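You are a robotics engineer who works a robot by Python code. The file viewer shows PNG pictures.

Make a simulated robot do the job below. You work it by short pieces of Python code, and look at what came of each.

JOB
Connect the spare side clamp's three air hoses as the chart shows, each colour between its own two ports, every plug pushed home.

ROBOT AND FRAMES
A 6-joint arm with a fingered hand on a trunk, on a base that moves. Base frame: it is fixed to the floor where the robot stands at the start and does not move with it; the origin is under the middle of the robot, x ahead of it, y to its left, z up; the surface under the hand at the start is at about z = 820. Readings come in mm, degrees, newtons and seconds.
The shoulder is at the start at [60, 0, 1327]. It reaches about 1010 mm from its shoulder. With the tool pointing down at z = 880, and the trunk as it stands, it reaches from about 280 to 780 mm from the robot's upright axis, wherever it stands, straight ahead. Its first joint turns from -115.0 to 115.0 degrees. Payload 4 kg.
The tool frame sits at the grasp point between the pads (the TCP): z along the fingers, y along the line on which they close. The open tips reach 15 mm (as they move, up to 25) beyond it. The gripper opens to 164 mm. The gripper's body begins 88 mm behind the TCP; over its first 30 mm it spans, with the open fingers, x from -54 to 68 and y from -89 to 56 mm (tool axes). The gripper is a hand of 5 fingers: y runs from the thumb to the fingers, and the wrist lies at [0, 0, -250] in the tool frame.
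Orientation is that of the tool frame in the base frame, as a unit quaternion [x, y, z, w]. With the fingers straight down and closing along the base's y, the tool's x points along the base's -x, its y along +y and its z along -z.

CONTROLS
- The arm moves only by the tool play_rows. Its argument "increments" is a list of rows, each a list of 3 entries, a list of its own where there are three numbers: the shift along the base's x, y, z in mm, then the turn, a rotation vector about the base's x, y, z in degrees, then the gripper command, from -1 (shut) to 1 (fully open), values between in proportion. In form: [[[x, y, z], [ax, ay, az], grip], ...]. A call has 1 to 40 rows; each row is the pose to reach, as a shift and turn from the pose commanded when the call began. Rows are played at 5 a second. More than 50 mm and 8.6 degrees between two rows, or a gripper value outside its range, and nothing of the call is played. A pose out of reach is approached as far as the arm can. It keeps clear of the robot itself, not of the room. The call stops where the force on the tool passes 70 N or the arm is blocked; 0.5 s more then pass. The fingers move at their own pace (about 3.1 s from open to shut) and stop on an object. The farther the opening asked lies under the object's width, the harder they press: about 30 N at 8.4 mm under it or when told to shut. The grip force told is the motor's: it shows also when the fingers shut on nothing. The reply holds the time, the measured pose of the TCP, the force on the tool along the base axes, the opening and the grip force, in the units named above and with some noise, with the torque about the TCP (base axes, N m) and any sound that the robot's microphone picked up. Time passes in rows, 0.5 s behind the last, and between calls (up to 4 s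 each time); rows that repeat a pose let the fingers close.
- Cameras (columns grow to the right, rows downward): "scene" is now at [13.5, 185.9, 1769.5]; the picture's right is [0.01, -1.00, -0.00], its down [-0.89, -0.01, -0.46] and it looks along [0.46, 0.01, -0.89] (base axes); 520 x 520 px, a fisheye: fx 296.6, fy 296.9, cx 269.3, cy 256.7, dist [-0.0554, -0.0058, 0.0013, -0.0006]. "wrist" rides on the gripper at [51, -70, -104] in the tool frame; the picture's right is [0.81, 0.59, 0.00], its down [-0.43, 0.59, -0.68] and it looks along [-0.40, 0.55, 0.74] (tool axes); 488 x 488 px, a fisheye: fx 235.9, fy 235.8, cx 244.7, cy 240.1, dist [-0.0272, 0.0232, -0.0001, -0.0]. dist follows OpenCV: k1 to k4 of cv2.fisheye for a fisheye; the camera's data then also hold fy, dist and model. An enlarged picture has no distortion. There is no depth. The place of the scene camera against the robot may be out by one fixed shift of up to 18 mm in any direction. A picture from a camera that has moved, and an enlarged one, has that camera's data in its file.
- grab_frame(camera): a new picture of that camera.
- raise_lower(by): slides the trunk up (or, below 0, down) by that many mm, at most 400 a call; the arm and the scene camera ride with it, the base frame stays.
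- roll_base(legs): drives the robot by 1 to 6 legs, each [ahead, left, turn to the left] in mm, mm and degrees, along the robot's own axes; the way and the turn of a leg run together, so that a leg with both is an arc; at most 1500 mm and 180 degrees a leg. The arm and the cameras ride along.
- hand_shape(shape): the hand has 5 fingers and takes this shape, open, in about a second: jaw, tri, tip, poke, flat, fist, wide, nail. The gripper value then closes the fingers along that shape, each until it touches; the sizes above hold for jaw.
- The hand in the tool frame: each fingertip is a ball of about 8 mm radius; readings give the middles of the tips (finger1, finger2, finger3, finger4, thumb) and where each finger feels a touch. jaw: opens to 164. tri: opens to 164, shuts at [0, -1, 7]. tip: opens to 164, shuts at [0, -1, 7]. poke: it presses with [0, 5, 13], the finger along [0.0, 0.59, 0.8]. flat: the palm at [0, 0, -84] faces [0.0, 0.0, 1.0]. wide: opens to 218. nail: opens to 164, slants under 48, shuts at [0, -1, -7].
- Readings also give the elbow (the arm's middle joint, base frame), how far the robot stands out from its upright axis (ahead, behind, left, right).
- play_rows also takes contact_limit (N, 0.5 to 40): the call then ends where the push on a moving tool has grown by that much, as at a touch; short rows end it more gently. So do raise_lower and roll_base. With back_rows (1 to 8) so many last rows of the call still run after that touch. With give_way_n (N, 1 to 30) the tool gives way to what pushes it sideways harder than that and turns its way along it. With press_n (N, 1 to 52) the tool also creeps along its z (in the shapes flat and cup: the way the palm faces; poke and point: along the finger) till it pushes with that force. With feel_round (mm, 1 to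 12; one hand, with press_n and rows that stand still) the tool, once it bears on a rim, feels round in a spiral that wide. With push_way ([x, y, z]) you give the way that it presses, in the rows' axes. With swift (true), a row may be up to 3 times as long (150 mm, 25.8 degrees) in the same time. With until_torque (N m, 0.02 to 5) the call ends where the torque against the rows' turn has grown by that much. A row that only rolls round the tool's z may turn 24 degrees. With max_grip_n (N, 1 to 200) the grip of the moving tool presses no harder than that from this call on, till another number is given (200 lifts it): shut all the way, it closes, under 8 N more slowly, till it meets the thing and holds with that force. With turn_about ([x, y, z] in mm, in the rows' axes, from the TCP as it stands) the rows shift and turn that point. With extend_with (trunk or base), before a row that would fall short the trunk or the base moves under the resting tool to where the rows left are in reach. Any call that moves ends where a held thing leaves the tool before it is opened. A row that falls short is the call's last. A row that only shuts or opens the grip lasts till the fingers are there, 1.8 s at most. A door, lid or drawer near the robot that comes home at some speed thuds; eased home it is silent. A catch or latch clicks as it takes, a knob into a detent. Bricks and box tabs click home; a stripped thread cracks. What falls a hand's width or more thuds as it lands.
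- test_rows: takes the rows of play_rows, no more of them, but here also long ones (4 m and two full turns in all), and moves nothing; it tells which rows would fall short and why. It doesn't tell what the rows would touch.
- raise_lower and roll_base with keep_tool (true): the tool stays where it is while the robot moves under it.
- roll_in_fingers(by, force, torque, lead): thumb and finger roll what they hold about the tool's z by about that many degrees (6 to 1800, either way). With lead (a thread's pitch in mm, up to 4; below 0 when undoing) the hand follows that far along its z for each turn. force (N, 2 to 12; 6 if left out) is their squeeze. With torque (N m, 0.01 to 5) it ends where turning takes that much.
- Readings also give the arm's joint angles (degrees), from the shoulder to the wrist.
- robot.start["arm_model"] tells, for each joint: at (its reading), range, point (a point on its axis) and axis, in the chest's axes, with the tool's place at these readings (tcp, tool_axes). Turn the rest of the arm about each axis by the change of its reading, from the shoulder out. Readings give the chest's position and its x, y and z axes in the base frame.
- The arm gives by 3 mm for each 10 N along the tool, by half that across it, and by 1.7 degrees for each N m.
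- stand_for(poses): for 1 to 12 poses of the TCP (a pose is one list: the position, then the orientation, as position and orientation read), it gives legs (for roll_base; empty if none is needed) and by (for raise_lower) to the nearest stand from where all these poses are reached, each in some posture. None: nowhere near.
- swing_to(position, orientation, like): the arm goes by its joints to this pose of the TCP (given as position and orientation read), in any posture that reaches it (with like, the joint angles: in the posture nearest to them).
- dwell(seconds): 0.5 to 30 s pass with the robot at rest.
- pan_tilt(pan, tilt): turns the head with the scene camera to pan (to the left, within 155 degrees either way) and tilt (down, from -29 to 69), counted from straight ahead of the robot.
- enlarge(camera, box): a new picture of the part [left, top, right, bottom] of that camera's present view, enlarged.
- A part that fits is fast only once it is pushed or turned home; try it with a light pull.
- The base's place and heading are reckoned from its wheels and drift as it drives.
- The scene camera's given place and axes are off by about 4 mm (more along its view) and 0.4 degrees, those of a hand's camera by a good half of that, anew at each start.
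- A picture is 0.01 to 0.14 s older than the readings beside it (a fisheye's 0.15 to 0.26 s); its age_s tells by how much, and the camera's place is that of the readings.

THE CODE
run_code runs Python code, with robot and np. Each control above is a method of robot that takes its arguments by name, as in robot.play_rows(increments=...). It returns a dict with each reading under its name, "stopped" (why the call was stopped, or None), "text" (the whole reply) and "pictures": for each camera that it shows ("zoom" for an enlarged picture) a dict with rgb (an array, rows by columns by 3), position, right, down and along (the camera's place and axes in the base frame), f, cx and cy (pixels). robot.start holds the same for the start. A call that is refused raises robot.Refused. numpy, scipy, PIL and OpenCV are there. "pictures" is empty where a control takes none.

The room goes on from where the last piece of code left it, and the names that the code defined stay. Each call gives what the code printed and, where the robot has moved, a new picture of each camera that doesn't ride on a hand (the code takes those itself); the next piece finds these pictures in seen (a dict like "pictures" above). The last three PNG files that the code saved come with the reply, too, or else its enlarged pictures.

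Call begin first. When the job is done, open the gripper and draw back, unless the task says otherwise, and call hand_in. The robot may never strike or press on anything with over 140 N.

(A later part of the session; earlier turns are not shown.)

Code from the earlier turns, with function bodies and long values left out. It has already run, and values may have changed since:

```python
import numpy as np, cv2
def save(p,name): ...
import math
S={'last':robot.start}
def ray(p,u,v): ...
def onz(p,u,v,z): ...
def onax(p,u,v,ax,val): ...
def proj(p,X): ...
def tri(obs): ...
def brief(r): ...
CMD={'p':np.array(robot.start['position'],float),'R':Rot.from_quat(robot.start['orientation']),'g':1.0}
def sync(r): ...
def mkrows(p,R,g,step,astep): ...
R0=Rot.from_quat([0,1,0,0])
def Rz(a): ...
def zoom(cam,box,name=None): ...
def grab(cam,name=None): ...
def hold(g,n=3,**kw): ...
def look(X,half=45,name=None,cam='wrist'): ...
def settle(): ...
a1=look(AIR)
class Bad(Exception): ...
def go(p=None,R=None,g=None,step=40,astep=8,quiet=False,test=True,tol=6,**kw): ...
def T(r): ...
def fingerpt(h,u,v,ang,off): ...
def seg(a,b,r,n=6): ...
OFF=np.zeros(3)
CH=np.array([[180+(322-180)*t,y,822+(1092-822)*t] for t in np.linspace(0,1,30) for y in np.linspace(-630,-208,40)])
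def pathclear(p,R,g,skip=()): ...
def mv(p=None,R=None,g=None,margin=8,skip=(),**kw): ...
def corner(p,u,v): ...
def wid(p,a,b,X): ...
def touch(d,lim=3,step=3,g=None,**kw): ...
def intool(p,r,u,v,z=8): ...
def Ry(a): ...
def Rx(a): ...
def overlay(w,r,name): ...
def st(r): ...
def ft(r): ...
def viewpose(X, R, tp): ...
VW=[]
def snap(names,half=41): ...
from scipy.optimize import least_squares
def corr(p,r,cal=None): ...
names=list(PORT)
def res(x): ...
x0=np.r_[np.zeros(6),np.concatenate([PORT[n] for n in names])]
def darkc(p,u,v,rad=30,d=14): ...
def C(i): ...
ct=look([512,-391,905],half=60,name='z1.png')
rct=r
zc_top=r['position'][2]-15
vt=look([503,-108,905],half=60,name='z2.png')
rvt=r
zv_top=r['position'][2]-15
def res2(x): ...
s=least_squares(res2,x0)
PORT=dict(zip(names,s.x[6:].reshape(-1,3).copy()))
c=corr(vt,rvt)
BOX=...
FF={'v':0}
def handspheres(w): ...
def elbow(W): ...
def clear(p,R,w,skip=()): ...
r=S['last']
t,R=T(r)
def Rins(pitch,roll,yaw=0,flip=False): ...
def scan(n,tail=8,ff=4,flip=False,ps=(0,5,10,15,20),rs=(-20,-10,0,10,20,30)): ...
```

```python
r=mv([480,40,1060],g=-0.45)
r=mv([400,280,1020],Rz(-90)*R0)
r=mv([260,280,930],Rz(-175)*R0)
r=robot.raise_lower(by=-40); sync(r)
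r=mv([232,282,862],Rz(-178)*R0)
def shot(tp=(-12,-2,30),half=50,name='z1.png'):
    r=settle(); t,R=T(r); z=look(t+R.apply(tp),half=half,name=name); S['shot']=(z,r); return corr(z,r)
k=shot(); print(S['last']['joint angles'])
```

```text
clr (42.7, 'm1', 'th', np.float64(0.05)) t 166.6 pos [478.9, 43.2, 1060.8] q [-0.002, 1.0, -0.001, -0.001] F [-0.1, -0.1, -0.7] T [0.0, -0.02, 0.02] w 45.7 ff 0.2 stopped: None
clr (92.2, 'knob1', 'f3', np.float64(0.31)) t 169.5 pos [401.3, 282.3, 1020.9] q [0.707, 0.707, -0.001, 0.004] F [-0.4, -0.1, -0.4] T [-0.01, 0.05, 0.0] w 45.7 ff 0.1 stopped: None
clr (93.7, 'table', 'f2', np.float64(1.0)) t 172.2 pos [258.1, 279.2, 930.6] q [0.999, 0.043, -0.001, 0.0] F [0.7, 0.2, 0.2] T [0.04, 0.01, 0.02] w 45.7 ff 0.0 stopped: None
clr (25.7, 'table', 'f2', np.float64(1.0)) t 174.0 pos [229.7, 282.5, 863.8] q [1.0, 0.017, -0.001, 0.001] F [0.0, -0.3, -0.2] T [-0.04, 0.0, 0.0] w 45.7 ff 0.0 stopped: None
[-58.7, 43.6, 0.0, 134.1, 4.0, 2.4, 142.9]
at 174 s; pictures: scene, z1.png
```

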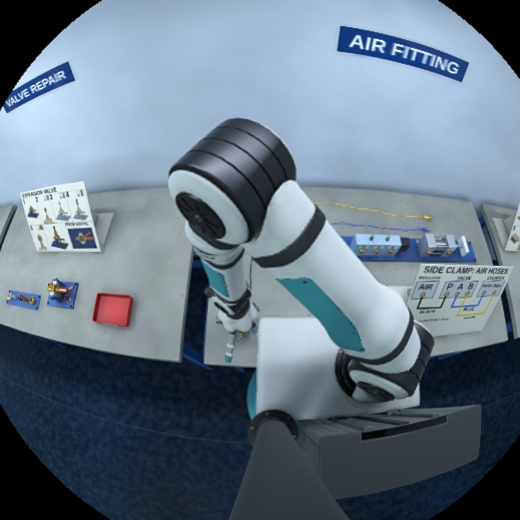

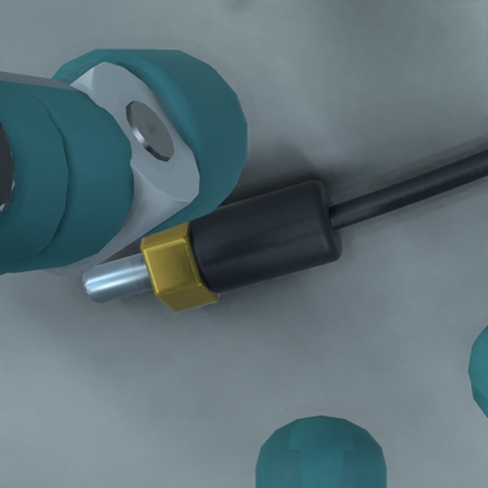

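```python
def plugpose(k,tipuv,tailuv,z=828):
    a=onz(k,*tipuv,z); b=onz(k,*tailuv,z); d=(a-b); L=np.linalg.norm(d); d/=L
    print('tip',a,'tail',b,'len',round(L,1),'dir',round(math.degrees(math.atan2(d[1],d[0])),1)); return b,d
def grasppose(b,d,tail=8,pitch=0,yawhint=0,flip=False):
    yaw=math.degrees(math.atan2(d[1],d[0])); R=Rz(yaw)*Ry(-pitch)*(Rz(-180) if flip else Rz(0))*R0
    c=b+d*tail; p=c-R.apply([0,-1.7,8]); return p,R
b,d=plugpose(k,(92,287),(333,217))
pg,Rg=grasppose(b,d,tail=8,pitch=4); print(pg)
r=robot.raise_lower(by=-70,keep_tool=True); sync(r); print(r['joint angles'],r['position'])
r=go(pg+[0,0,22],Rg,step=10); r=go(pg+[0,0,7],Rg,step=10); print(r['joint angles'])
r=touch([0,0,-12],lim=2,step=1); st(r)
k=shot((-12,-2,8))
```

```text
tip [188.66 289.85 828.  ] tail [229.58 279.   828.  ] len 42.3 dir 165.1
[221.96 279.26 835.98]
[-58.7, 29.9, 0.0, 138.8, 1.0, 11.3, 145.9] [230.0, 282.3, 864.0]
t 177.4 pos [220.6, 278.9, 858.5] q [0.991, -0.129, -0.035, -0.008] F [-0.5, -0.5, -0.4] T [-0.02, 0.01, -0.01] w 45.7 ff 0.3 stopped: None
t 178.1 pos [220.7, 280.7, 843.0] q [0.991, -0.128, -0.035, -0.007] F [-0.2, 0.8, -0.6] T [-0.01, 0.03, 0.03] w 45.7 ff 0.1 stopped: None
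[-56.8, 34.1, 0.0, 137.9, 24.2, 9.9, 137.8]
t 180.3 pos [222.7, 281.2, 837.1] q [0.991, -0.128, -0.035, -0.007] F [0.9, 1.4, 1.5] T [-0.03, -0.01, 0.03] w 45.4 ff 0.0 stopped: stopped in row 8: the force on the tool changed by as much as was asked; the commanded pose now lies on the row's line, as far along as the tool got
time: 180.3 | position: [222.7, 281.2, 837.1] | orientation: [0.991, -0.128, -0.035, -0.007] | force: [0.9, 1.4, 1.5] | torque: [-0.03, -0.01, 0.03] | gripper_width: 45.4 | finger_force: 0.0 | shape: tri | fingertips: [[110.9, -36.4, -9.6], [17.4, 23.7, 6.3], [-17.7, 23.9, 6.0], [-110.9, -36.1, -9.1], [0.2, -29.7, 5.4]] | touch: [-, [20.8, 21.4, 15.1], -, -, -] |
at 181 s; pictures: scene, z1.png
```

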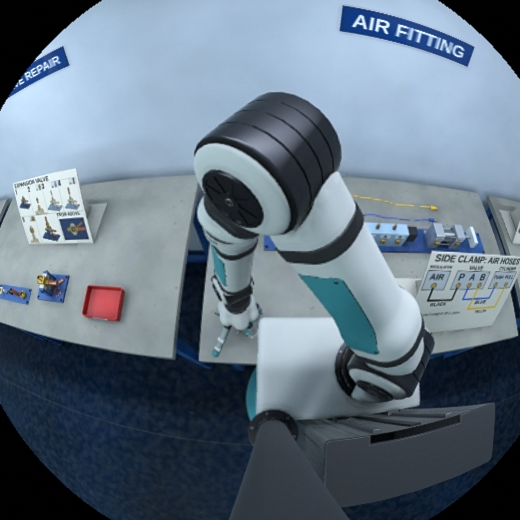

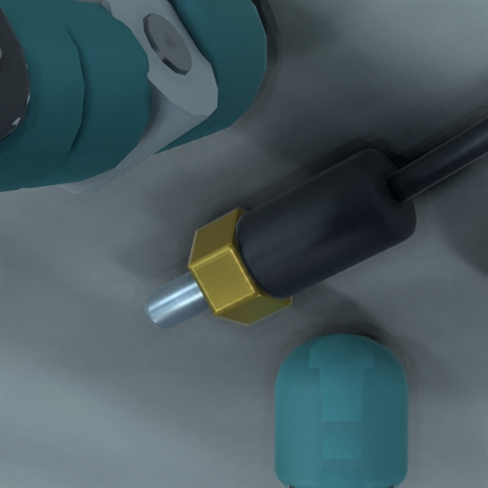

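```python
b,d=plugpose(k,(157,311),(395,187)); t,R=T(S['last']); print(R.inv().apply(b-t),R.inv().apply(d))
```

```text
tip [188.99 289.72 828.  ] tail [229.75 278.92 828.  ] len 42.2 dir 165.2
[8.32 0.07 8.33] [-1.   -0.    0.07]
at 181 s; pictures: none, as the robot has not moved
```

```python
r=hold(-0.76,4,max_grip_n=5); 
r=touch([0,0,-2],lim=1.5,step=0.5); r=settle(); st(r)
r=hold(-1,8,max_grip_n=6); st(r)
r=go(CMD['p']+[0,0,25],step=5); k=shot((-12,-2,8)); st(S['last'])
```

```text
t 184.1 pos [220.6, 280.3, 836.7] q [0.991, -0.128, -0.035, -0.005] F [-1.1, 1.0, 1.3] T [-0.02, -0.02, 0.01] w 18.9 ff 0.1 stopped: stopped in row 2: the force on the tool changed by as much as was asked; the commanded pose now lies on the row's line, as far along as the tool got
time: 184.6 | position: [220.7, 280.1, 836.5] | orientation: [0.991, -0.128, -0.035, -0.005] | force: [-1.0, 0.0, 0.3] | mean force: [-0.09, -0.12, 0.85] | torque: [-0.01, 0.01, -0.03] | gripper_width: 19.4 | finger_force: 0.1 | shape: tri | fingertips: [[110.9, -36.4, -9.6], [10.6, 14.0, 6.1], [-9.8, 14.1, 7.0], [-109.6, -35.3, -7.5], [-0.6, -18.0, 6.9]] | touch: [-, [12.4, 10.5, 15.1], -, -, -] | 
time: 186.6 | position: [220.8, 280.1, 836.6] | orientation: [0.991, -0.128, -0.035, -0.005] | force: [-0.4, 0.3, 0.8] | mean force: [0.12, -0.23, 1.19] | torque: [-0.02, 0.01, 0.01] | gripper_width: 11.8 | finger_force: 5.8 | shape: tri | fingertips: [[101.0, -32.2, 0.7], [8.3, 10.8, 6.0], [-7.9, 10.4, 6.8], [-90.2, -29.5, 5.0], [-0.5, -13.5, 5.0]] | touch: [-, [7.1, 5.0, 8.6], [-7.2, 5.5, 7.9], -, [-0.3, -8.3, 6.9]] | 
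t 188.0 pos [221.1, 280.7, 862.1] q [0.991, -0.129, -0.035, -0.006] F [0.5, 0.4, 0.6] T [-0.02, -0.01, 0.03] w 12.3 ff 6.0 stopped: None
time: 188.5 | position: [221.1, 280.7, 862.0] | orientation: [0.991, -0.128, -0.035, -0.005] | force: [0.4, 0.1, -0.2] | mean force: [-0.11, -0.13, -0.24] | torque: [0.02, 0.0, -0.03] | gripper_width: 11.7 | finger_force: 6.2 | shape: tri | fingertips: [[101.0, -32.2, 0.7], [7.6, 9.9, 6.5], [-8.2, 11.0, 7.3], [-90.2, -29.5, 5.0], [-0.5, -13.5, 5.0]] | touch: [-, [6.6, 4.7, 7.1], [-7.4, 3.9, 7.6], -, [0.1, -8.3, 7.7]] |
at 189 s; pictures: scene, z1.png
```

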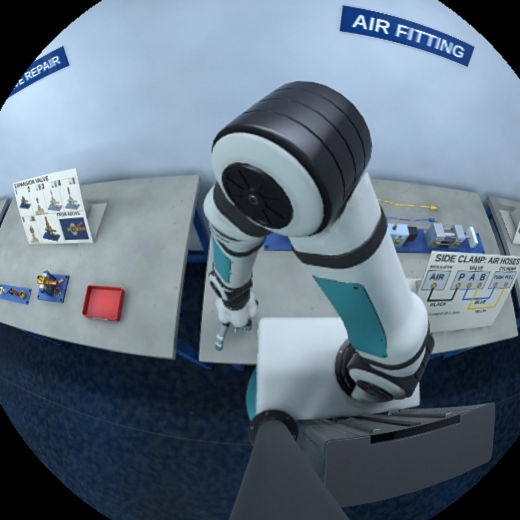

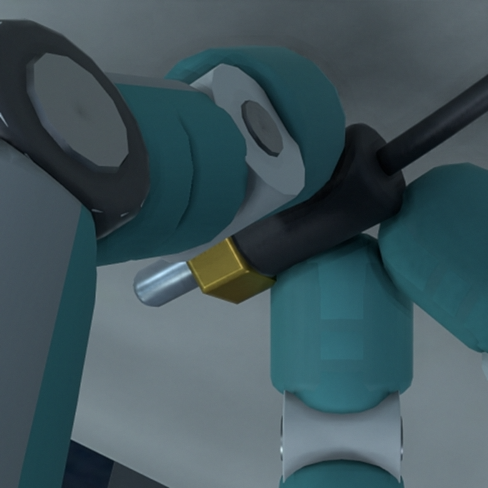

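```python
def tl(k,r,u,v,z=8): return intool(k,r,u,v,z)
print(tl(k,S['last'],146,292),tl(k,S['last'],385,162))
r=go(CMD['p']-[0,0,15],step=5)
for m in [4,3,2,3,4]:
    r=hold(-1,8,max_grip_n=m); print(m,end=' '); ft(r)
k=shot((-12,-2,8)); st(S['last'])
```

```text
[-30.75  -5.47   8.  ] [ 9.81 -4.16  8.  ]
t 189.6 pos [223.3, 279.7, 846.6] q [0.991, -0.128, -0.035, -0.005] F [0.7, 0.0, 0.4] T [0.01, -0.04, 0.0] w 11.6 ff 6.1 stopped: None
4 w 11.6 ff 4.7 [[98.2, -30.6, 1.3], [7.2, 11.3, 6.4], [-8.8, 10.5, 5.4], [-97.1, -31.0, 1.2], [0.3, -14.9, 6.8]] F [-0.8, 0.4, 0.3]
3 w 11.7 ff 2.8 [[100.6, -33.6, -1.5], [9.5, 10.6, 7.1], [-8.9, 10.9, 6.7], [-100.2, -31.8, -2.1], [-0.2, -14.4, 5.7]] F [-0.1, -0.1, -0.9]
2 w 11.4 ff 2.3 [[105.2, -34.2, -4.0], [9.5, 10.6, 7.1], [-8.9, 10.9, 6.7], [-104.8, -34.2, -4.8], [-0.9, -14.3, 7.5]] F [0.1, -0.4, -0.1]
3 w 12.6 ff 2.9 [[102.0, -33.4, -3.3], [9.0, 11.9, 6.0], [-8.9, 10.9, 6.7], [-100.3, -33.4, -1.8], [0.1, -14.5, 5.7]] F [-0.1, 0.3, 0.2]
4 w 12.6 ff 3.5 [[101.7, -33.3, -1.6], [9.0, 11.9, 6.0], [-8.9, 10.9, 6.7], [-100.3, -33.4, -1.8], [0.1, -14.5, 5.7]] F [0.2, 0.5, -0.7]
time: 198.7 | position: [223.3, 279.5, 846.6] | orientation: [0.991, -0.128, -0.035, -0.005] | force: [-0.2, -0.4, -0.6] | mean force: [-0.18, -0.19, -0.17] | torque: [-0.03, -0.01, 0.05] | gripper_width: 12.6 | finger_force: 3.4 | shape: tri | fingertips: [[101.7, -33.3, -1.6], [9.0, 11.9, 6.0], [-8.9, 10.9, 6.7], [-100.3, -33.4, -1.8], [0.1, -14.5, 5.7]] | touch: [-, [6.8, 5.3, 6.4], [-7.7, 4.9, 8.0], -, [-0.5, -7.8, 7.6]] |
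at 199 s; pictures: scene, z1.png
```

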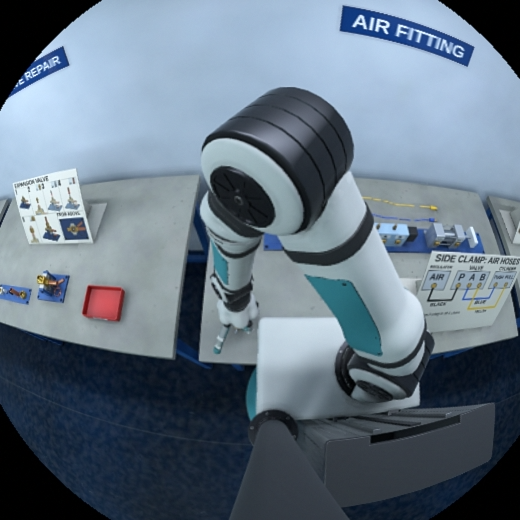

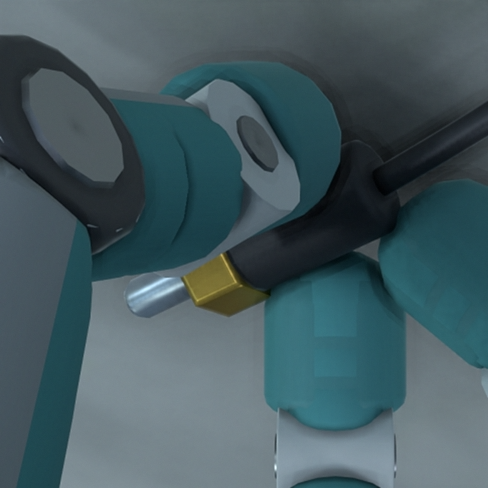

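```python
def handspheres_ff(v):
    I=lambda a:np.array([np.interp(v,[0,3,6,12],c) for c in zip(*a)])
    return I([(112,-36.5,-10),(100.5,-33,-2),(90,-29.5,5),(88.5,-29,5)]),I([(99,-32,-24),(93,-30,-19.5),(88,-28.5,-16),(87,-28,-16)]),I([(81,-26,-47.6),(79,-25.5,-45.5),(77.5,-25,-43.5),(77,-25,-43)])
def handspheres(w):
    sp=[];names=[]
    for nm,ang in [('f2',54),('f3',126),('th',270)]:
        rt=(w/2+9) if nm=='th' else (w/2+8)*(1.0+0.1*max(0,(100-w))/84)
        rt=min(max(rt,13.5),91)
        u=np.array([math.cos(math.radians(ang)),math.sin(math.radians(ang)),0])
        k=np.array([48,-85.]); tp=np.array([rt,7.]); L1=55;L2=49
        d=np.linalg.norm(tp-k); d=min(d,L1+L2-.01); a=(L1**2-L2**2+d*d)/(2*d); h=math.sqrt(max(L1**2-a*a,0)); e=(tp-k)/np.linalg.norm(tp-k); m=k+a*e+h*np.array([e[1],-e[0]])
        f=lambda q:u*q[0]+np.array([0,0,q[1]])
        s=seg(f(k),f(m),9,10)+seg(f(m),f(tp),8.3,10); sp+=s; names+=[nm]*len(s)
    tp,dj,mj=handspheres_ff(FF['v'])
    for nm,sx in [('f1',1),('f4',-1)]:
        m=np.array([sx,1,1]); s=seg(m*[46,-15,-85],m*mj,9,10)+seg(m*mj,m*dj,8.5,6)+seg(m*dj,m*tp,8.3,5); sp+=s; names+=[nm]*len(s)
    s=seg([0,0,-135],[0,0,-140],58,2)+seg([0,0,-170],[0,0,-200],42,3)+seg([0,0,-240],[0,0,-255],50,2); sp+=s; names+=['palm']*len(s)
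    s=seg([55,-76,-114],[30,-40,-135],20,4); sp+=s; names+=['cam']*len(s)
    return np.array(sp),names
r=hold(-1,4,max_grip_n=7); FF['v']=7
r=go(CMD['p']+[15,10,30],Rz(-190)*R0,step=10)
Rc=CMD['R']
r=robot.raise_lower(by=200); sync(r); CMD['R']=Rc; st(r); print(r['trunk travel left (down, up)'])
w=grab('wrist','w.png')
```

```text
t 200.9 pos [237.4, 290.4, 876.7] q [0.996, -0.09, 0.0, 0.0] F [-0.1, 0.0, 0.6] T [-0.01, 0.01, -0.01] w 12.2 ff 5.1 stopped: None
time: 203.9 | position: [236.3, 289.4, 1076.2] | orientation: [0.996, -0.09, 0.0, 0.0] | force: [-0.9, 0.7, 0.5] | torque: [0.04, 0.0, -0.04] | gripper_width: 12.1 | finger_force: 4.7 | shape: tri | fingertips: [[95.4, -31.6, 2.0], [7.7, 10.9, 5.6], [-8.9, 10.9, 6.7], [-93.3, -30.2, 3.0], [0.1, -14.5, 5.7]] | touch: [-, [5.6, 4.9, 7.5], [-7.2, 5.4, 7.3], -, [0.0, -8.2, 7.4]] | 
[-946.0, 44.0]
at 204 s; pictures: scene, w.png
```

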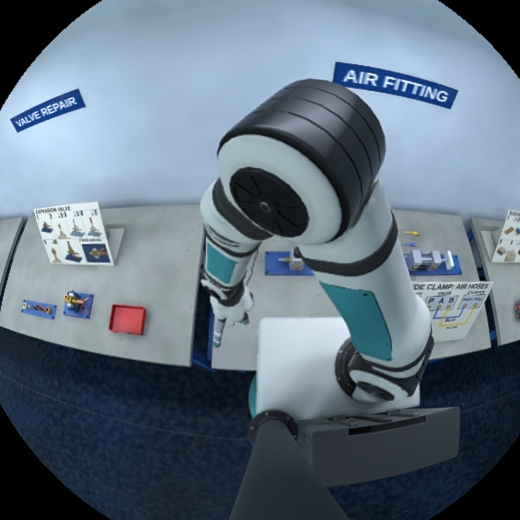

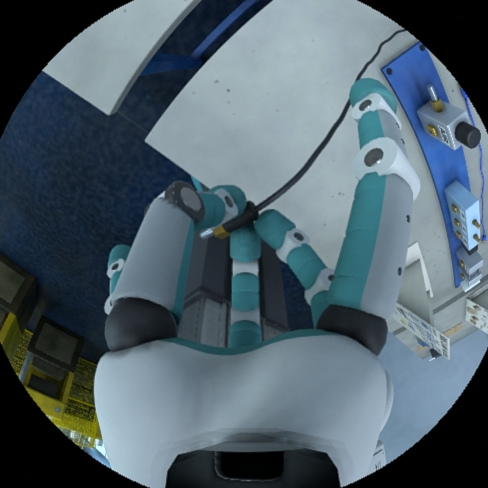

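```python
r=mv([245,295,1235],step=15)
r=mv([300,240,1235],Rz(-120)*R0,step=12,astep=5)
w=grab('wrist','w.png'); ft(r)
```

```text
clr (248.3, 'table', 'f2', np.float64(0.05)) t 207.2 pos [245.4, 295.4, 1231.6] q [0.996, -0.09, 0.0, 0.0] F [0.9, -0.2, -0.6] T [0.0, 0.01, -0.02] w 12.5 ff 5.1 stopped: None
clr (353.1, 'knob0', 'f3', np.float64(1.0)) t 210.6 pos [303.4, 240.9, 1235.2] q [0.866, 0.5, 0.001, 0.0] F [0.8, 0.0, 0.0] T [0.02, -0.01, 0.04] w 12.5 ff 4.6 stopped: None
w 12.5 ff 4.6 [[94.1, -30.8, 2.5], [7.7, 10.9, 5.6], [-8.9, 10.9, 6.7], [-93.3, -30.2, 3.0], [0.1, -14.5, 5.7]] F [0.8, 0.0, 0.0]
at 211 s; pictures: scene, w.png
```

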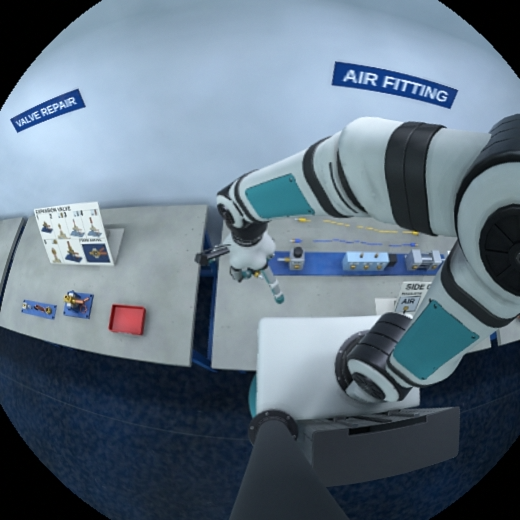

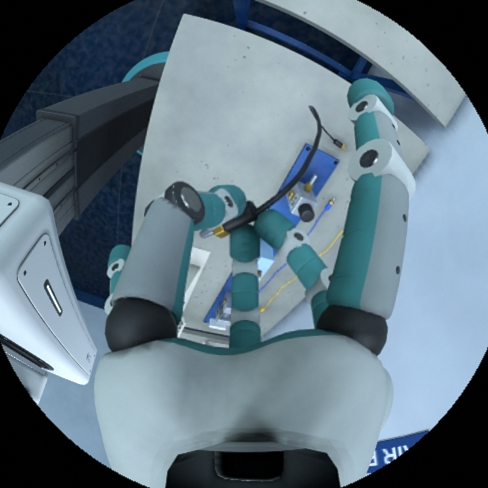

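```python
r=settle(); w=grab('wrist'); print(onz(corr(w,r),338,145,828))
z=zoom('wrist',[285,95,385,195],'z1.png')
t,R=T(r); sp=look(t+R.apply([-12,-2,8]),half=30,cam='scene',name='z2.png')
```

```text
[533.92 258.66 828.  ]
at 211 s; pictures: scene, z1.png, z2.png
```

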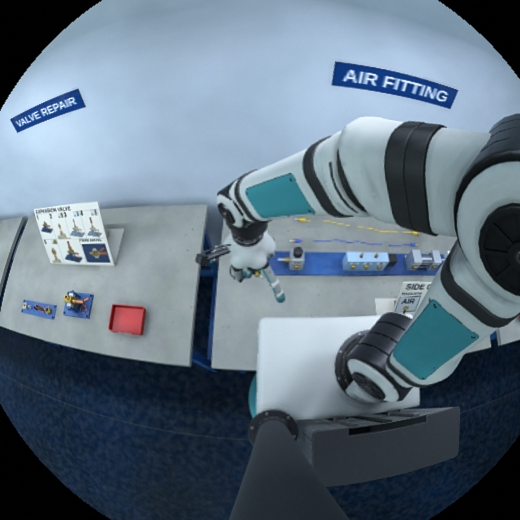

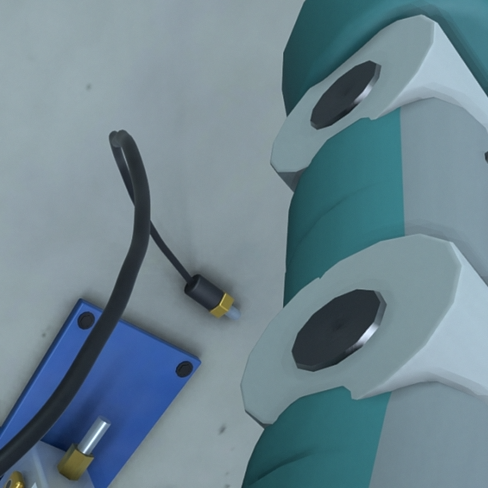

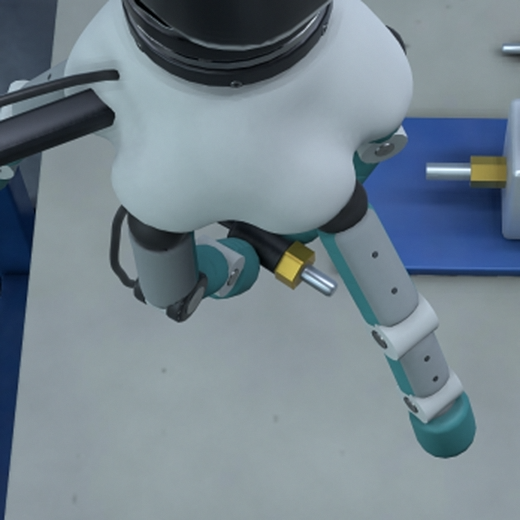

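```python
r=mv([280,255,1290],step=12)
r=mv([320,200,1200],Rz(-60)*R0,step=12,astep=5)
r=mv([380,60,1080],Rz(-20)*R0,step=12,astep=5)
r=robot.raise_lower(by=-90,keep_tool=True); sync(r)
r=mv([385,-60,1000],R0,step=12,astep=5)
k=shot((-12,-2,8)); st(S['last']); w=grab('wrist','w.png')
```

```text
clr (361.5, 'knob0', 'f3', np.float64(0.14)) !! time: 213.1
position: [279.9, 253.4, 1289.1]
orientation: [0.866, 0.499, 0.001, 0.0]
force: [0.0, -0.2, 0.0]
torque: [-0.01, -0.01, -0.03]
gripper_width: 0.0
finger_force: 1.3
shape: tri
fingertips: [[112.0, -36.0, -10.2], [7.3, 6.5, 7.5], [-7.1, 7.1, 9.0], [-111.7, -35.7, -10.0], [0.6, -7.2, 6.8]]
joint angles: [-48.9, -6.7, 0.0, 136.6, 0.0, 49.9, 79.1]
elbow: [59.3, 0.2, 1769.2]
joints allow a turn about the tool's z of: [10.0, -110.0]
trunk travel left (down, up): [-943.0, 47.0]
robot x, y, heading: [-7.5, -2.2, -0.1]
stands out: [339.0, 308.0, 381.0, 308.0]
chest position: [1.4, 1.5, 1415.0]
chest axes: [[1.0, 0.001, -0.0002], [-0.001, 1.0, -0.0015], [0.0002, 0.0015, 1.0]]
head pan, tilt: [0.8, 62.8]
heard: thud
stops so far: 1, the hardest at 75 N
stopped in row 6: the held thing left the tool; the commanded pose is now the measured one
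Traceback (most recent call last):
  File "code45", line 2, in <module>
    r=mv([280,255,1290],step=12)
  File "code15", line 47, in mv
    return go(p,R,g,**kw)
  File "code13", line 13, in go
    print('!!',r['text']); sync(r); raise Bad('stopped')
                                    ^^^^^^^^^^^^^^^^^^^^
Bad: stopped
at 213 s; pictures: scene
```

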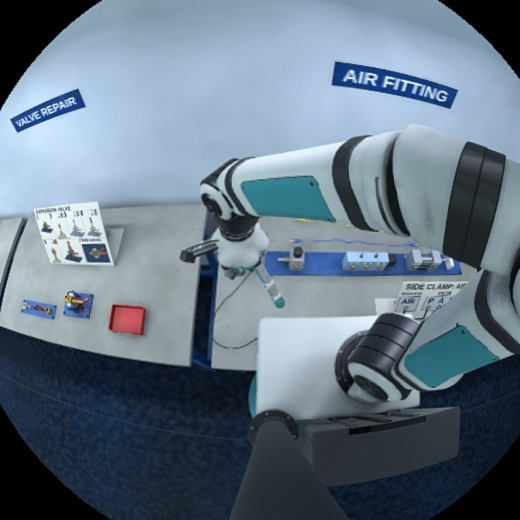

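```python
FF['v']=0
r=mv([330,330,1150],Rz(-120)*R0,g=0.6)
r=settle(); w=grab('wrist','w.png')
z=zoom('scene',[190,230,330,370],'z1.png')
```

```text
clr (277.0, 'knob1', 'f3', np.float64(1.0)) t 215.2 pos [329.1, 331.4, 1148.8] q [0.866, 0.499, 0.001, 0.0] F [1.1, -0.9, -0.4] T [-0.01, 0.02, 0.0] w 129.9 ff 0.0 stopped: None
at 216 s; pictures: scene, w.png, z1.png
```

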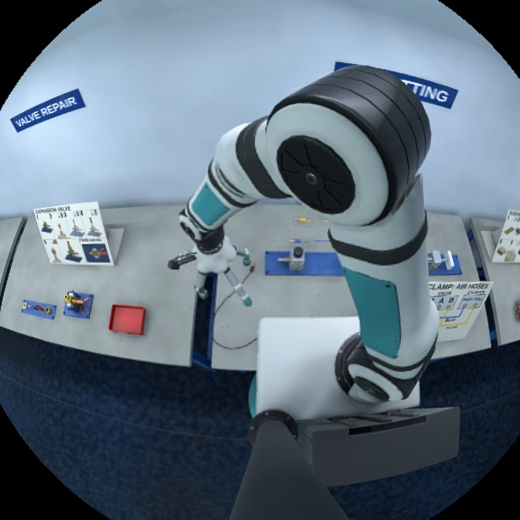

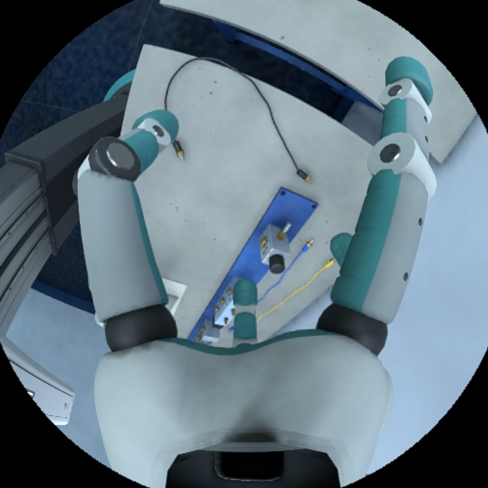

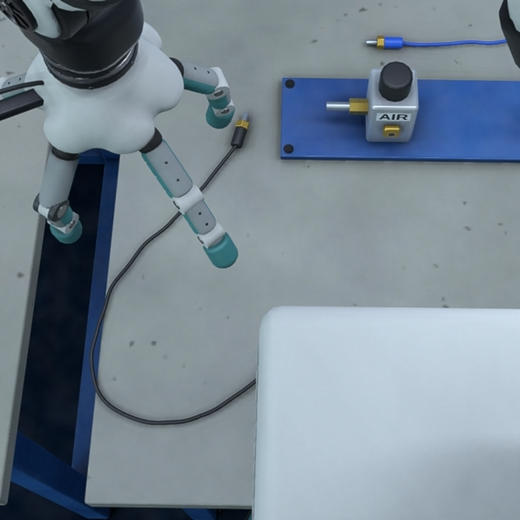

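```python
k=corr(w,S['last']); print('F',onz(k,301,173,828),onz(k,310,182,828),'N',onz(k,175,142,828),onz(k,184,160,828))
r=mv([440,290,1000],Rz(-50)*R0,g=-0.45)
r=robot.raise_lower(by=-90); sync(r)
r=mv([497,272,868],Rz(-18)*R0)
k=shot((-12,-2,38))
```

```text
F [482.11 268.   828.  ] [510.79 258.72 828.  ] N [226.2  229.67 828.  ] [254.86 198.59 828.  ]
clr (86.4, 'knob2', 'f4', np.float64(1.0)) t 218.9 pos [439.4, 292.2, 1000.1] q [0.423, 0.906, -0.001, 0.0] F [-0.7, 0.5, 0.2] T [0.02, 0.0, -0.01] w 45.0 ff 0.1 stopped: None
clr (16.6, 'sup', 'f4', np.float64(0.36)) t 222.2 pos [496.8, 272.9, 870.1] q [0.157, 0.988, 0.0, -0.001] F [-0.7, -0.2, 0.5] T [0.03, 0.02, 0.01] w 45.0 ff 0.1 stopped: None
at 223 s; pictures: scene, z1.png
```

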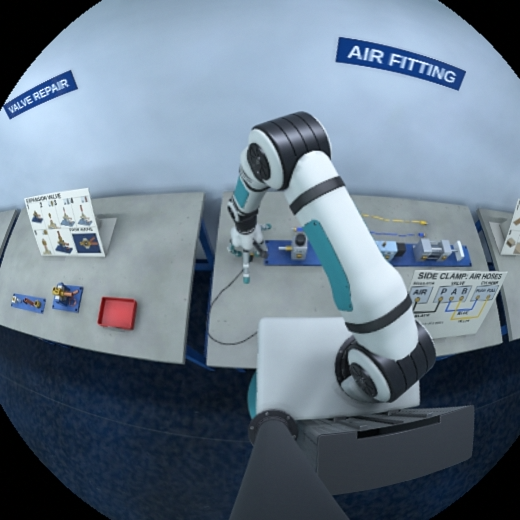

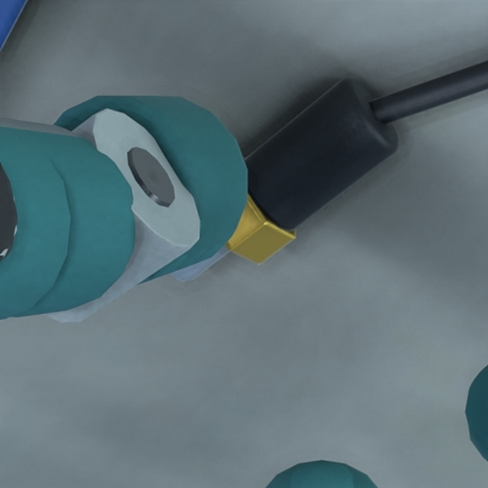

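```python
b,d=plugpose(k,(184,265),(374,110))
pg,Rg=grasppose(b,d,tail=9,pitch=0); print(pg)
r=mv(pg+[0,0,10],Rg,step=10,margin=2,skip=('table',))
k=shot((-12,-2,18))
```

```text
tip [517.83 258.99 828.  ] tail [477.65 267.67 828.  ] len 41.1 dir -12.2
[486.81 267.44 836.  ]
clr (11.4, 'plate', 'th', np.float64(1.0)) t 223.6 pos [486.5, 268.9, 846.1] q [0.106, 0.994, 0.003, -0.002] F [-0.7, 0.3, 1.0] T [0.02, 0.0, 0.0] w 45.0 ff 0.1 stopped: None
at 224 s; pictures: scene, z1.png
```

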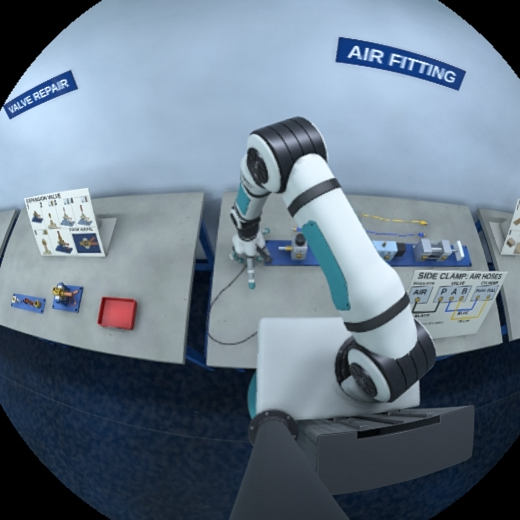

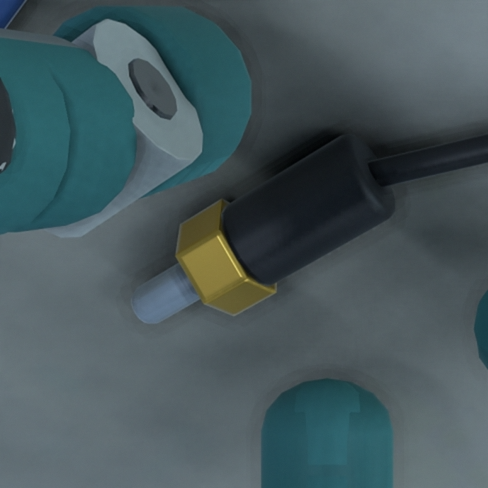

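```python
b,d=plugpose(k,(144,305),(373,172))
def grasppose(b,d,tail=9,pitch=0,flip=False):
    yaw=math.degrees(math.atan2(d[1],d[0])); R=Rz(yaw)*Ry(-pitch)*(Rz(-180) if flip else Rz(0))*R0
    c=b+d*tail; p=c-R.apply([0,-3.5,8]); return p,R
pg,Rg=grasppose(b,d,tail=9.5,pitch=0); print(pg)
r=go(pg+[0,0,4],Rg,g=-0.7,step=10); r=hold(-0.7,3,max_grip_n=6)
r=touch([0,0,-8],lim=3,step=0.7); r=settle(); st(r)
r=hold(-0.7,3,press_n=4); sync(r); st(r)
k0=shot((-12,-2,8),name='z1.png')
r=hold(-1,8,max_grip_n=8); st(r)
k1=shot((-12,-2,8),name='z2.png')
```

```text
tip [517.68 257.78 828.  ] tail [476.98 267.35 828.  ] len 41.8 dir -13.2
[487.03 268.58 836.  ]
t 224.8 pos [488.7, 267.7, 841.1] q [0.116, 0.993, 0.002, -0.003] F [-0.3, 0.3, -0.9] T [0.03, -0.02, 0.05] w 31.5 ff 2.1 stopped: None
t 228.0 pos [486.4, 269.2, 835.3] q [0.115, 0.993, 0.002, -0.003] F [0.8, -0.3, 0.2] T [0.0, 0.04, 0.04] w 25.4 ff 0.0 stopped: stopped in row 8: the force on the tool changed by as much as was asked; the commanded pose now lies on the row's line, as far along as the tool got
time: 228.5 | position: [486.7, 269.1, 835.3] | orientation: [0.116, 0.993, 0.002, -0.004] | force: [0.4, -0.3, 1.1] | mean force: [-0.22, 0.32, 0.62] | torque: [-0.03, -0.02, 0.01] | gripper_width: 25.4 | finger_force: 0.1 | shape: tri | fingertips: [[113.1, -37.1, -11.5], [11.5, 15.9, 6.1], [-12.3, 15.9, 6.2], [-108.7, -36.1, -6.7], [0.1, -20.5, 6.0]] | touch: [-, -, -, -, [-3.8, -21.4, 16.4]] | 
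time: 229.5 | position: [486.8, 269.3, 835.2] | orientation: [0.115, 0.993, 0.001, -0.002] | force: [-0.8, -0.6, 4.7] | mean force: [-0.18, -0.85, 3.56] | torque: [-0.08, 0.04, 0.01] | gripper_width: 24.7 | finger_force: 0.1 | shape: tri | fingertips: [[113.1, -37.1, -11.5], [11.5, 15.9, 6.1], [-12.3, 15.9, 6.2], [-111.3, -36.8, -9.0], [0.3, -19.7, 7.8]] | touch: [-, -, -, -, [-1.6, -22.2, 15.4]] | 
time: 232.2 | position: [487.6, 268.8, 835.1] | orientation: [0.115, 0.993, 0.002, -0.002] | force: [0.5, -0.7, 3.0] | mean force: [0.15, -0.78, 3.77] | torque: [-0.05, 0.01, 0.05] | gripper_width: 13.4 | finger_force: 8.2 | shape: tri | fingertips: [[91.2, -29.6, 4.7], [8.0, 12.2, 6.2], [-7.0, 10.9, 6.3], [-92.6, -30.4, 4.2], [0.1, -13.0, 5.5]] | touch: [-, [8.4, 6.3, 6.5], [-6.8, 6.5, 7.7], [-85.9, -31.5, 4.9], [-0.7, -9.2, 8.9]] |
at 233 s; pictures: scene, z1.png, z2.png
```

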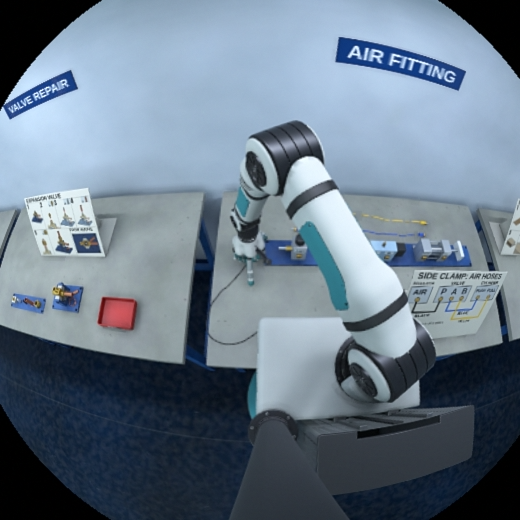

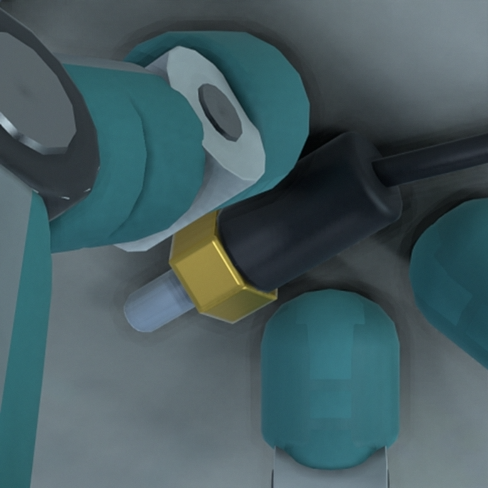

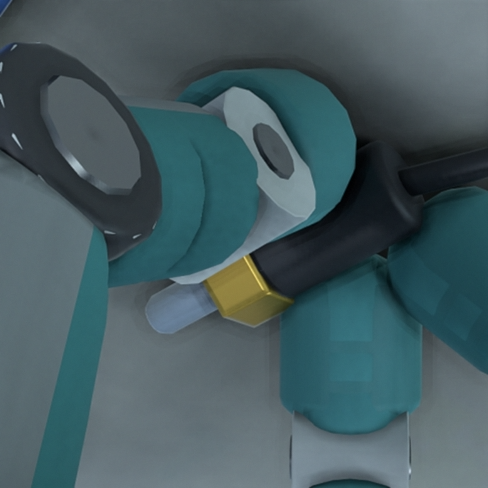

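```python
FF['v']=10
r=go(CMD['p']+[0,0,15],step=4); st(r)
ims=[]
k=shot((-12,-2,8),name=None); ims.append(k['rgb']); st(S['last'])
r=hold(-1,5,max_grip_n=20); k=shot((-12,-2,8),name=None); ims.append(k['rgb']); st(S['last'])
robot.dwell(seconds=20); k=shot((-12,-2,8),name=None); ims.append(k['rgb']); st(S['last'])
save(np.hstack(ims),'z1.png')
```

```text
t 233.9 pos [488.0, 269.4, 849.4] q [0.115, 0.993, 0.002, -0.002] F [0.0, -0.7, 0.0] T [0.0, -0.03, 0.01] w 13.4 ff 7.8 stopped: None
time: 233.9 | position: [488.0, 269.4, 849.4] | orientation: [0.115, 0.993, 0.002, -0.002] | force: [0.0, -0.7, 0.0] | torque: [0.0, -0.03, 0.01] | gripper_width: 13.4 | finger_force: 7.8 | shape: tri | fingertips: [[89.4, -28.7, 5.3], [8.0, 12.2, 6.2], [-7.4, 10.7, 6.0], [-89.1, -29.0, 6.0], [0.1, -13.0, 5.5]] | touch: [-, [8.0, 6.1, 7.4], [-7.8, 5.1, 6.8], -, [0.0, -7.3, 6.8]] | 
time: 234.4 | position: [488.2, 269.4, 849.1] | orientation: [0.115, 0.993, 0.003, -0.003] | force: [-0.6, -0.4, -0.5] | mean force: [-0.05, 0.13, -0.05] | torque: [-0.01, -0.02, 0.01] | gripper_width: 13.5 | finger_force: 7.6 | shape: tri | fingertips: [[89.4, -28.7, 5.3], [7.6, 12.3, 5.4], [-7.4, 10.7, 6.0], [-89.1, -29.0, 6.0], [0.1, -13.0, 5.5]] | touch: [-, [7.8, 6.8, 7.5], [-7.2, 4.9, 7.5], -, [-0.4, -7.7, 6.7]] | 
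time: 236.0 | position: [488.2, 269.4, 849.1] | orientation: [0.115, 0.993, 0.003, -0.003] | force: [0.8, -0.8, -0.2] | mean force: [-0.14, -0.31, -0.02] | torque: [0.0, 0.03, 0.03] | gripper_width: 13.4 | finger_force: 19.8 | shape: tri | fingertips: [[89.4, -28.7, 5.3], [6.9, 11.4, 5.0], [-6.8, 11.3, 6.3], [-90.5, -29.3, 4.7], [0.2, -12.2, 6.3]] | touch: [-, [6.6, 5.6, 6.9], [-6.8, 6.5, 6.2], -, [-0.1, -7.5, 6.6]] | 
time: 256.5 | position: [488.2, 269.4, 849.1] | orientation: [0.115, 0.993, 0.003, -0.003] | force: [1.1, -0.2, -0.3] | mean force: [-0.26, -0.1, -0.18] | torque: [-0.01, -0.01, 0.03] | gripper_width: 13.3 | finger_force: 20.1 | shape: tri | fingertips: [[89.4, -28.7, 5.3], [8.3, 10.9, 4.9], [-7.8, 11.0, 5.3], [-90.5, -29.3, 4.7], [0.2, -12.2, 6.3]] | touch: [-, [6.7, 5.4, 6.4], [-7.4, 4.7, 5.8], -, [-0.1, -8.7, 6.3]] |
at 257 s; pictures: scene, z1.png
```

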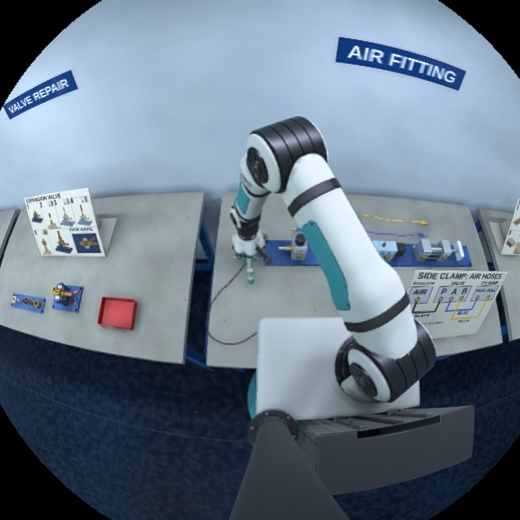

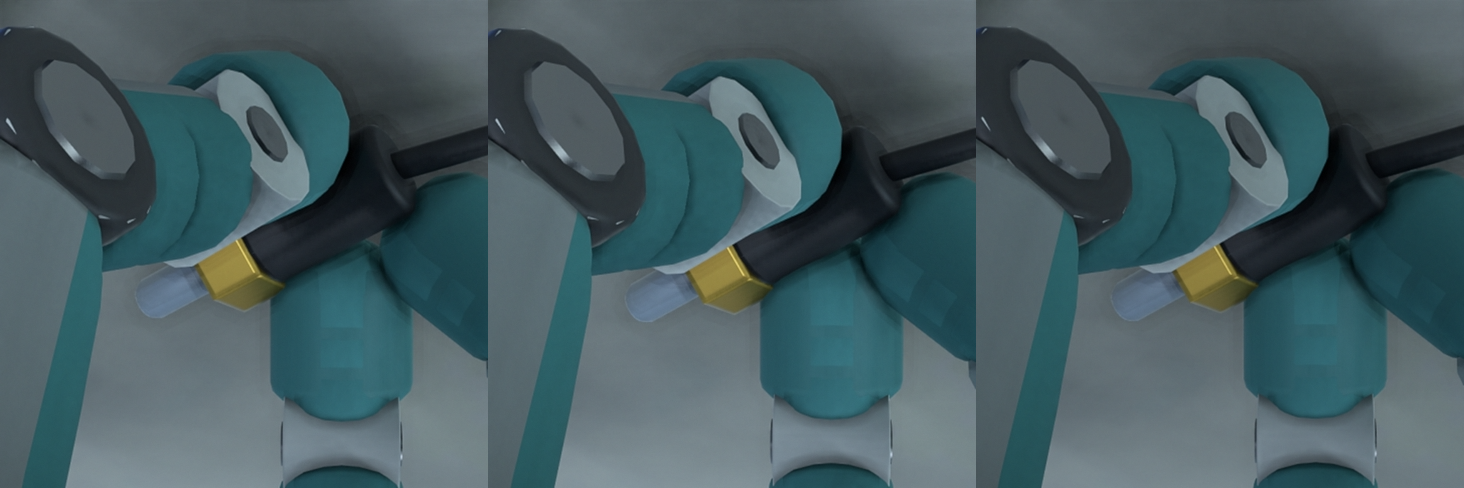

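```python
def ring(c,d,r,n=36):
    a=np.cross(d,[0,0,1.]); a/=np.linalg.norm(a); b=np.cross(d,a)
    return [c+r*(a*math.cos(t)+b*math.sin(t)) for t in np.linspace(0,2*math.pi,n+1)]
def draw(im,k,pts,col,sc):
    q=np.array([(proj(k,X)+0.5)*sc-0.5 for X in pts]); cv2.polylines(im,[np.round(q*8).astype(np.int32)],False,col,1,cv2.LINE_AA,3)
def big(k,sc=2,gain=1.3): return np.clip(cv2.resize(k['rgb'],None,fx=sc,fy=sc,interpolation=cv2.INTER_CUBIC).astype(float)*gain,0,255).astype(np.uint8)
def drawplug(im,k,b,d,sc=2):
    for s_,r_ in [(0,6),(1,7),(21.7,7),(29.3,3.1),(41.3,3.1),(42.2,2.2)]: draw(im,k,ring(b+d*s_,d,r_),(255,60,60),sc)
b0,d0=plugpose(k0,(136,315),(378,174))
im=big(k0); drawplug(im,k0,b0,d0); save(im,'z1.png')
r=S['last']; t,R=T(r)
def rayt(k,r,u,v):
    t,R=T(r); o,d=ray(k,u,v); return R.inv().apply(o-t),R.inv().apply(d)
for uv in [(147,303),(394,159)]:
    o,dd=rayt(k,r,*uv); print([ (o+dd*(z-o[2])/dd[2]) for z in (5,6.5,8)])
```

```text
tip [519.06 258.3  828.  ] tail [477.86 268.07 828.  ] len 42.3 dir -13.3
[array([-30.42,  -5.21,   5.  ]), array([-31.51,  -4.31,   6.5 ]), array([-32.59,  -3.41,   8.  ])]
[array([11.67, -5.41,  5.  ]), array([11.14, -4.51,  6.5 ]), array([10.61, -3.61,  8.  ])]
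at 257 s; pictures: z1.png
```

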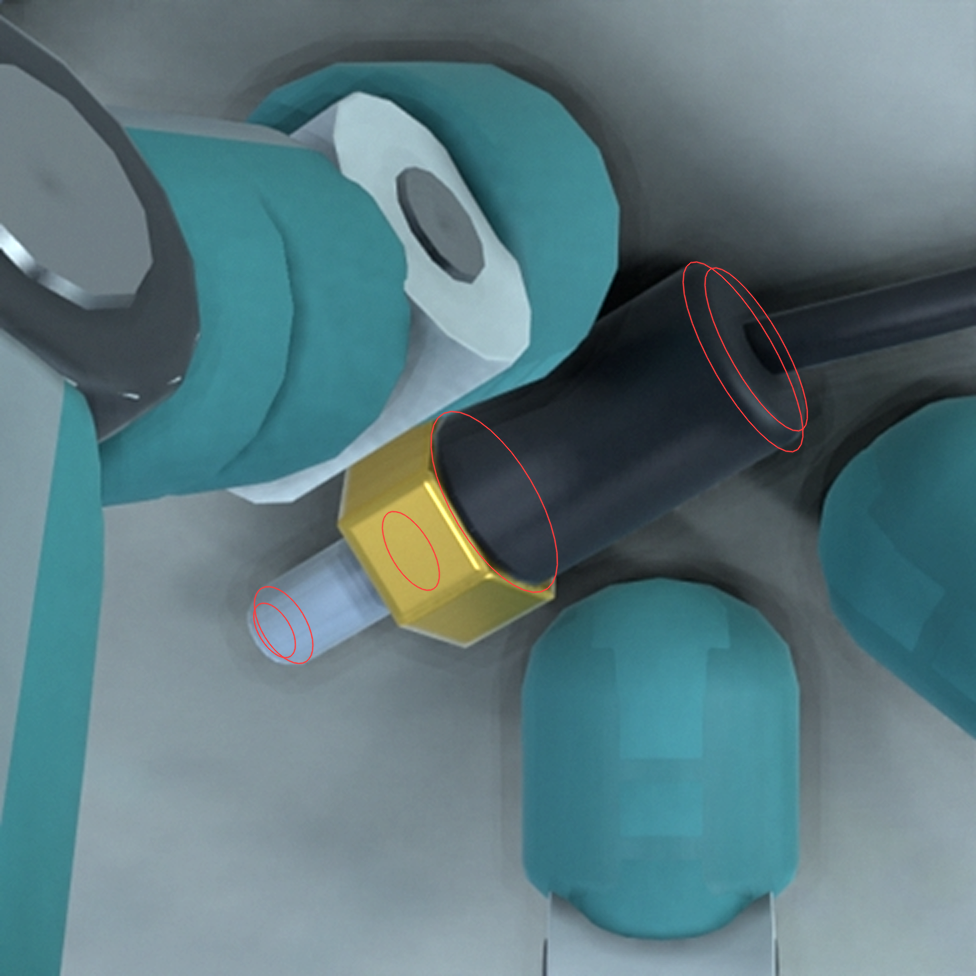

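```python
def scan(n,tip,ff,flip=False,ps=(0,5,10),rs=(-20,-10,0),ys=(0,),depths=(-1,6,13)):
    old=FF['v']; FF['v']=ff
    for yw in ys:
      for pt in ps:
        row=[]
        for rl in rs:
            R=Rins(pt,rl,yw,flip); c=[clear(PORT[n]+[dd,0,0]-R.apply(tip),R,7,('port'+n,))[0] for dd in depths]
            row.append('r%d: '%rl+' '.join('%.0f%s/%s'%q for q in c))
        print('yaw',yw,'p',pt,' | '.join(row))
    FF['v']=old
TIPM=np.array([-32.4,-1.7,7.0])
scan('AIR',TIPM,4,ps=(0,5,8),rs=(-25,-15),ys=(0,-2))
scan('AIR',TIPM,12,ps=(0,5,8),rs=(-25,-15),ys=(0,-3))
r=mv([480,269,895],step=10,margin=3)
r=robot.raise_lower(by=-80,keep_tool=True); sync(r)
r=mv([375,220,895],Rins(0,0),step=15)
r=mv([365,92,885],step=15); k=shot((-12,-2,8)); st(S['last']); print(S['last']['joint angles'])
```

```text
yaw 0 p 0 r-25: 0reg/f4 3reg/f3 -3reg/f3 | r-15: 0reg/f4 2reg/f3 -4reg/f3
yaw 0 p 5 r-25: 2reg/f4 6reg/f4 -0reg/f3 | r-15: 1reg/f4 3reg/f4 -2reg/f3
yaw 0 p 8 r-25: 3reg/f4 6reg/f4 1reg/f3 | r-15: 2reg/f4 4reg/f4 0reg/f3
yaw -2 p 0 r-25: 1reg/f4 3reg/f3 -3reg/f3 | r-15: 2reg/f4 1reg/f3 -4reg/f3
yaw -2 p 5 r-25: 3reg/f4 5reg/f3 -1reg/f3 | r-15: 3reg/f4 4reg/f3 -2reg/f3
yaw -2 p 8 r-25: 4reg/f4 7reg/f3 1reg/f3 | r-15: 4reg/f4 5reg/f4 -1reg/f3
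yaw 0 p 0 r-25: -6reg/f4 -4reg/f4 -3reg/f3 | r-15: -5reg/f4 -3reg/f4 -4reg/f3
yaw 0 p 5 r-25: -4reg/f4 -3reg/f4 -0reg/f3 | r-15: -4reg/f4 -3reg/f4 -2reg/f3
yaw 0 p 8 r-25: -3reg/f4 -2reg/f4 1reg/f3 | r-15: -3reg/f4 -2reg/f4 0reg/f3
yaw -3 p 0 r-25: -3reg/f4 -3reg/f4 -4reg/f3 | r-15: -2reg/f4 -2reg/f4 -4reg/f3
yaw -3 p 5 r-25: -1reg/f4 -1reg/f4 -1reg/f3 | r-15: -1reg/f4 -1reg/f4 -2reg/f3
yaw -3 p 8 r-25: -0reg/f4 -0reg/f4 0reg/f3 | r-15: -0reg/f4 -0reg/f4 -1reg/f3
clr (14.6, 'plate', 'f4', np.float64(0.2)) t 258.0 pos [481.1, 268.6, 895.0] q [0.115, 0.993, 0.003, -0.003] F [0.3, 0.4, 0.0] T [0.02, 0.0, 0.0] w 13.2 ff 20.1 stopped: None
clr (13.1, 'sup', 'f4', np.float64(0.71)) t 262.0 pos [374.2, 217.6, 895.2] q [0.0, 1.0, -0.003, 0.003] F [0.2, 0.2, -0.1] T [0.01, -0.02, -0.01] w 13.2 ff 20.3 stopped: None
clr (8.8, 'portAIR', 'f4', np.float64(0.62)) t 264.3 pos [362.4, 90.3, 884.9] q [-0.001, 1.0, -0.003, 0.001] F [0.0, 0.5, -0.3] T [0.04, -0.02, -0.01] w 13.2 ff 20.1 stopped: None
time: 264.8 | position: [362.5, 90.3, 884.9] | orientation: [-0.001, 1.0, -0.003, 0.001] | force: [-0.1, 0.2, -0.5] | mean force: [-0.12, 0.0, 0.21] | torque: [-0.02, 0.0, 0.01] | gripper_width: 13.2 | finger_force: 20.0 | shape: tri | fingertips: [[89.4, -28.7, 5.3], [5.9, 11.0, 5.6], [-7.1, 11.0, 6.3], [-90.5, -29.3, 4.7], [0.2, -12.2, 6.3]] | touch: [-, [4.0, 7.2, 5.7], [-4.9, 7.2, 5.6], -, [0.3, -7.0, 7.1]] | 
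[-16.6, 31.6, 0.0, 140.2, -2.2, 8.1, -71.1]
at 265 s; pictures: scene, z1.png
```

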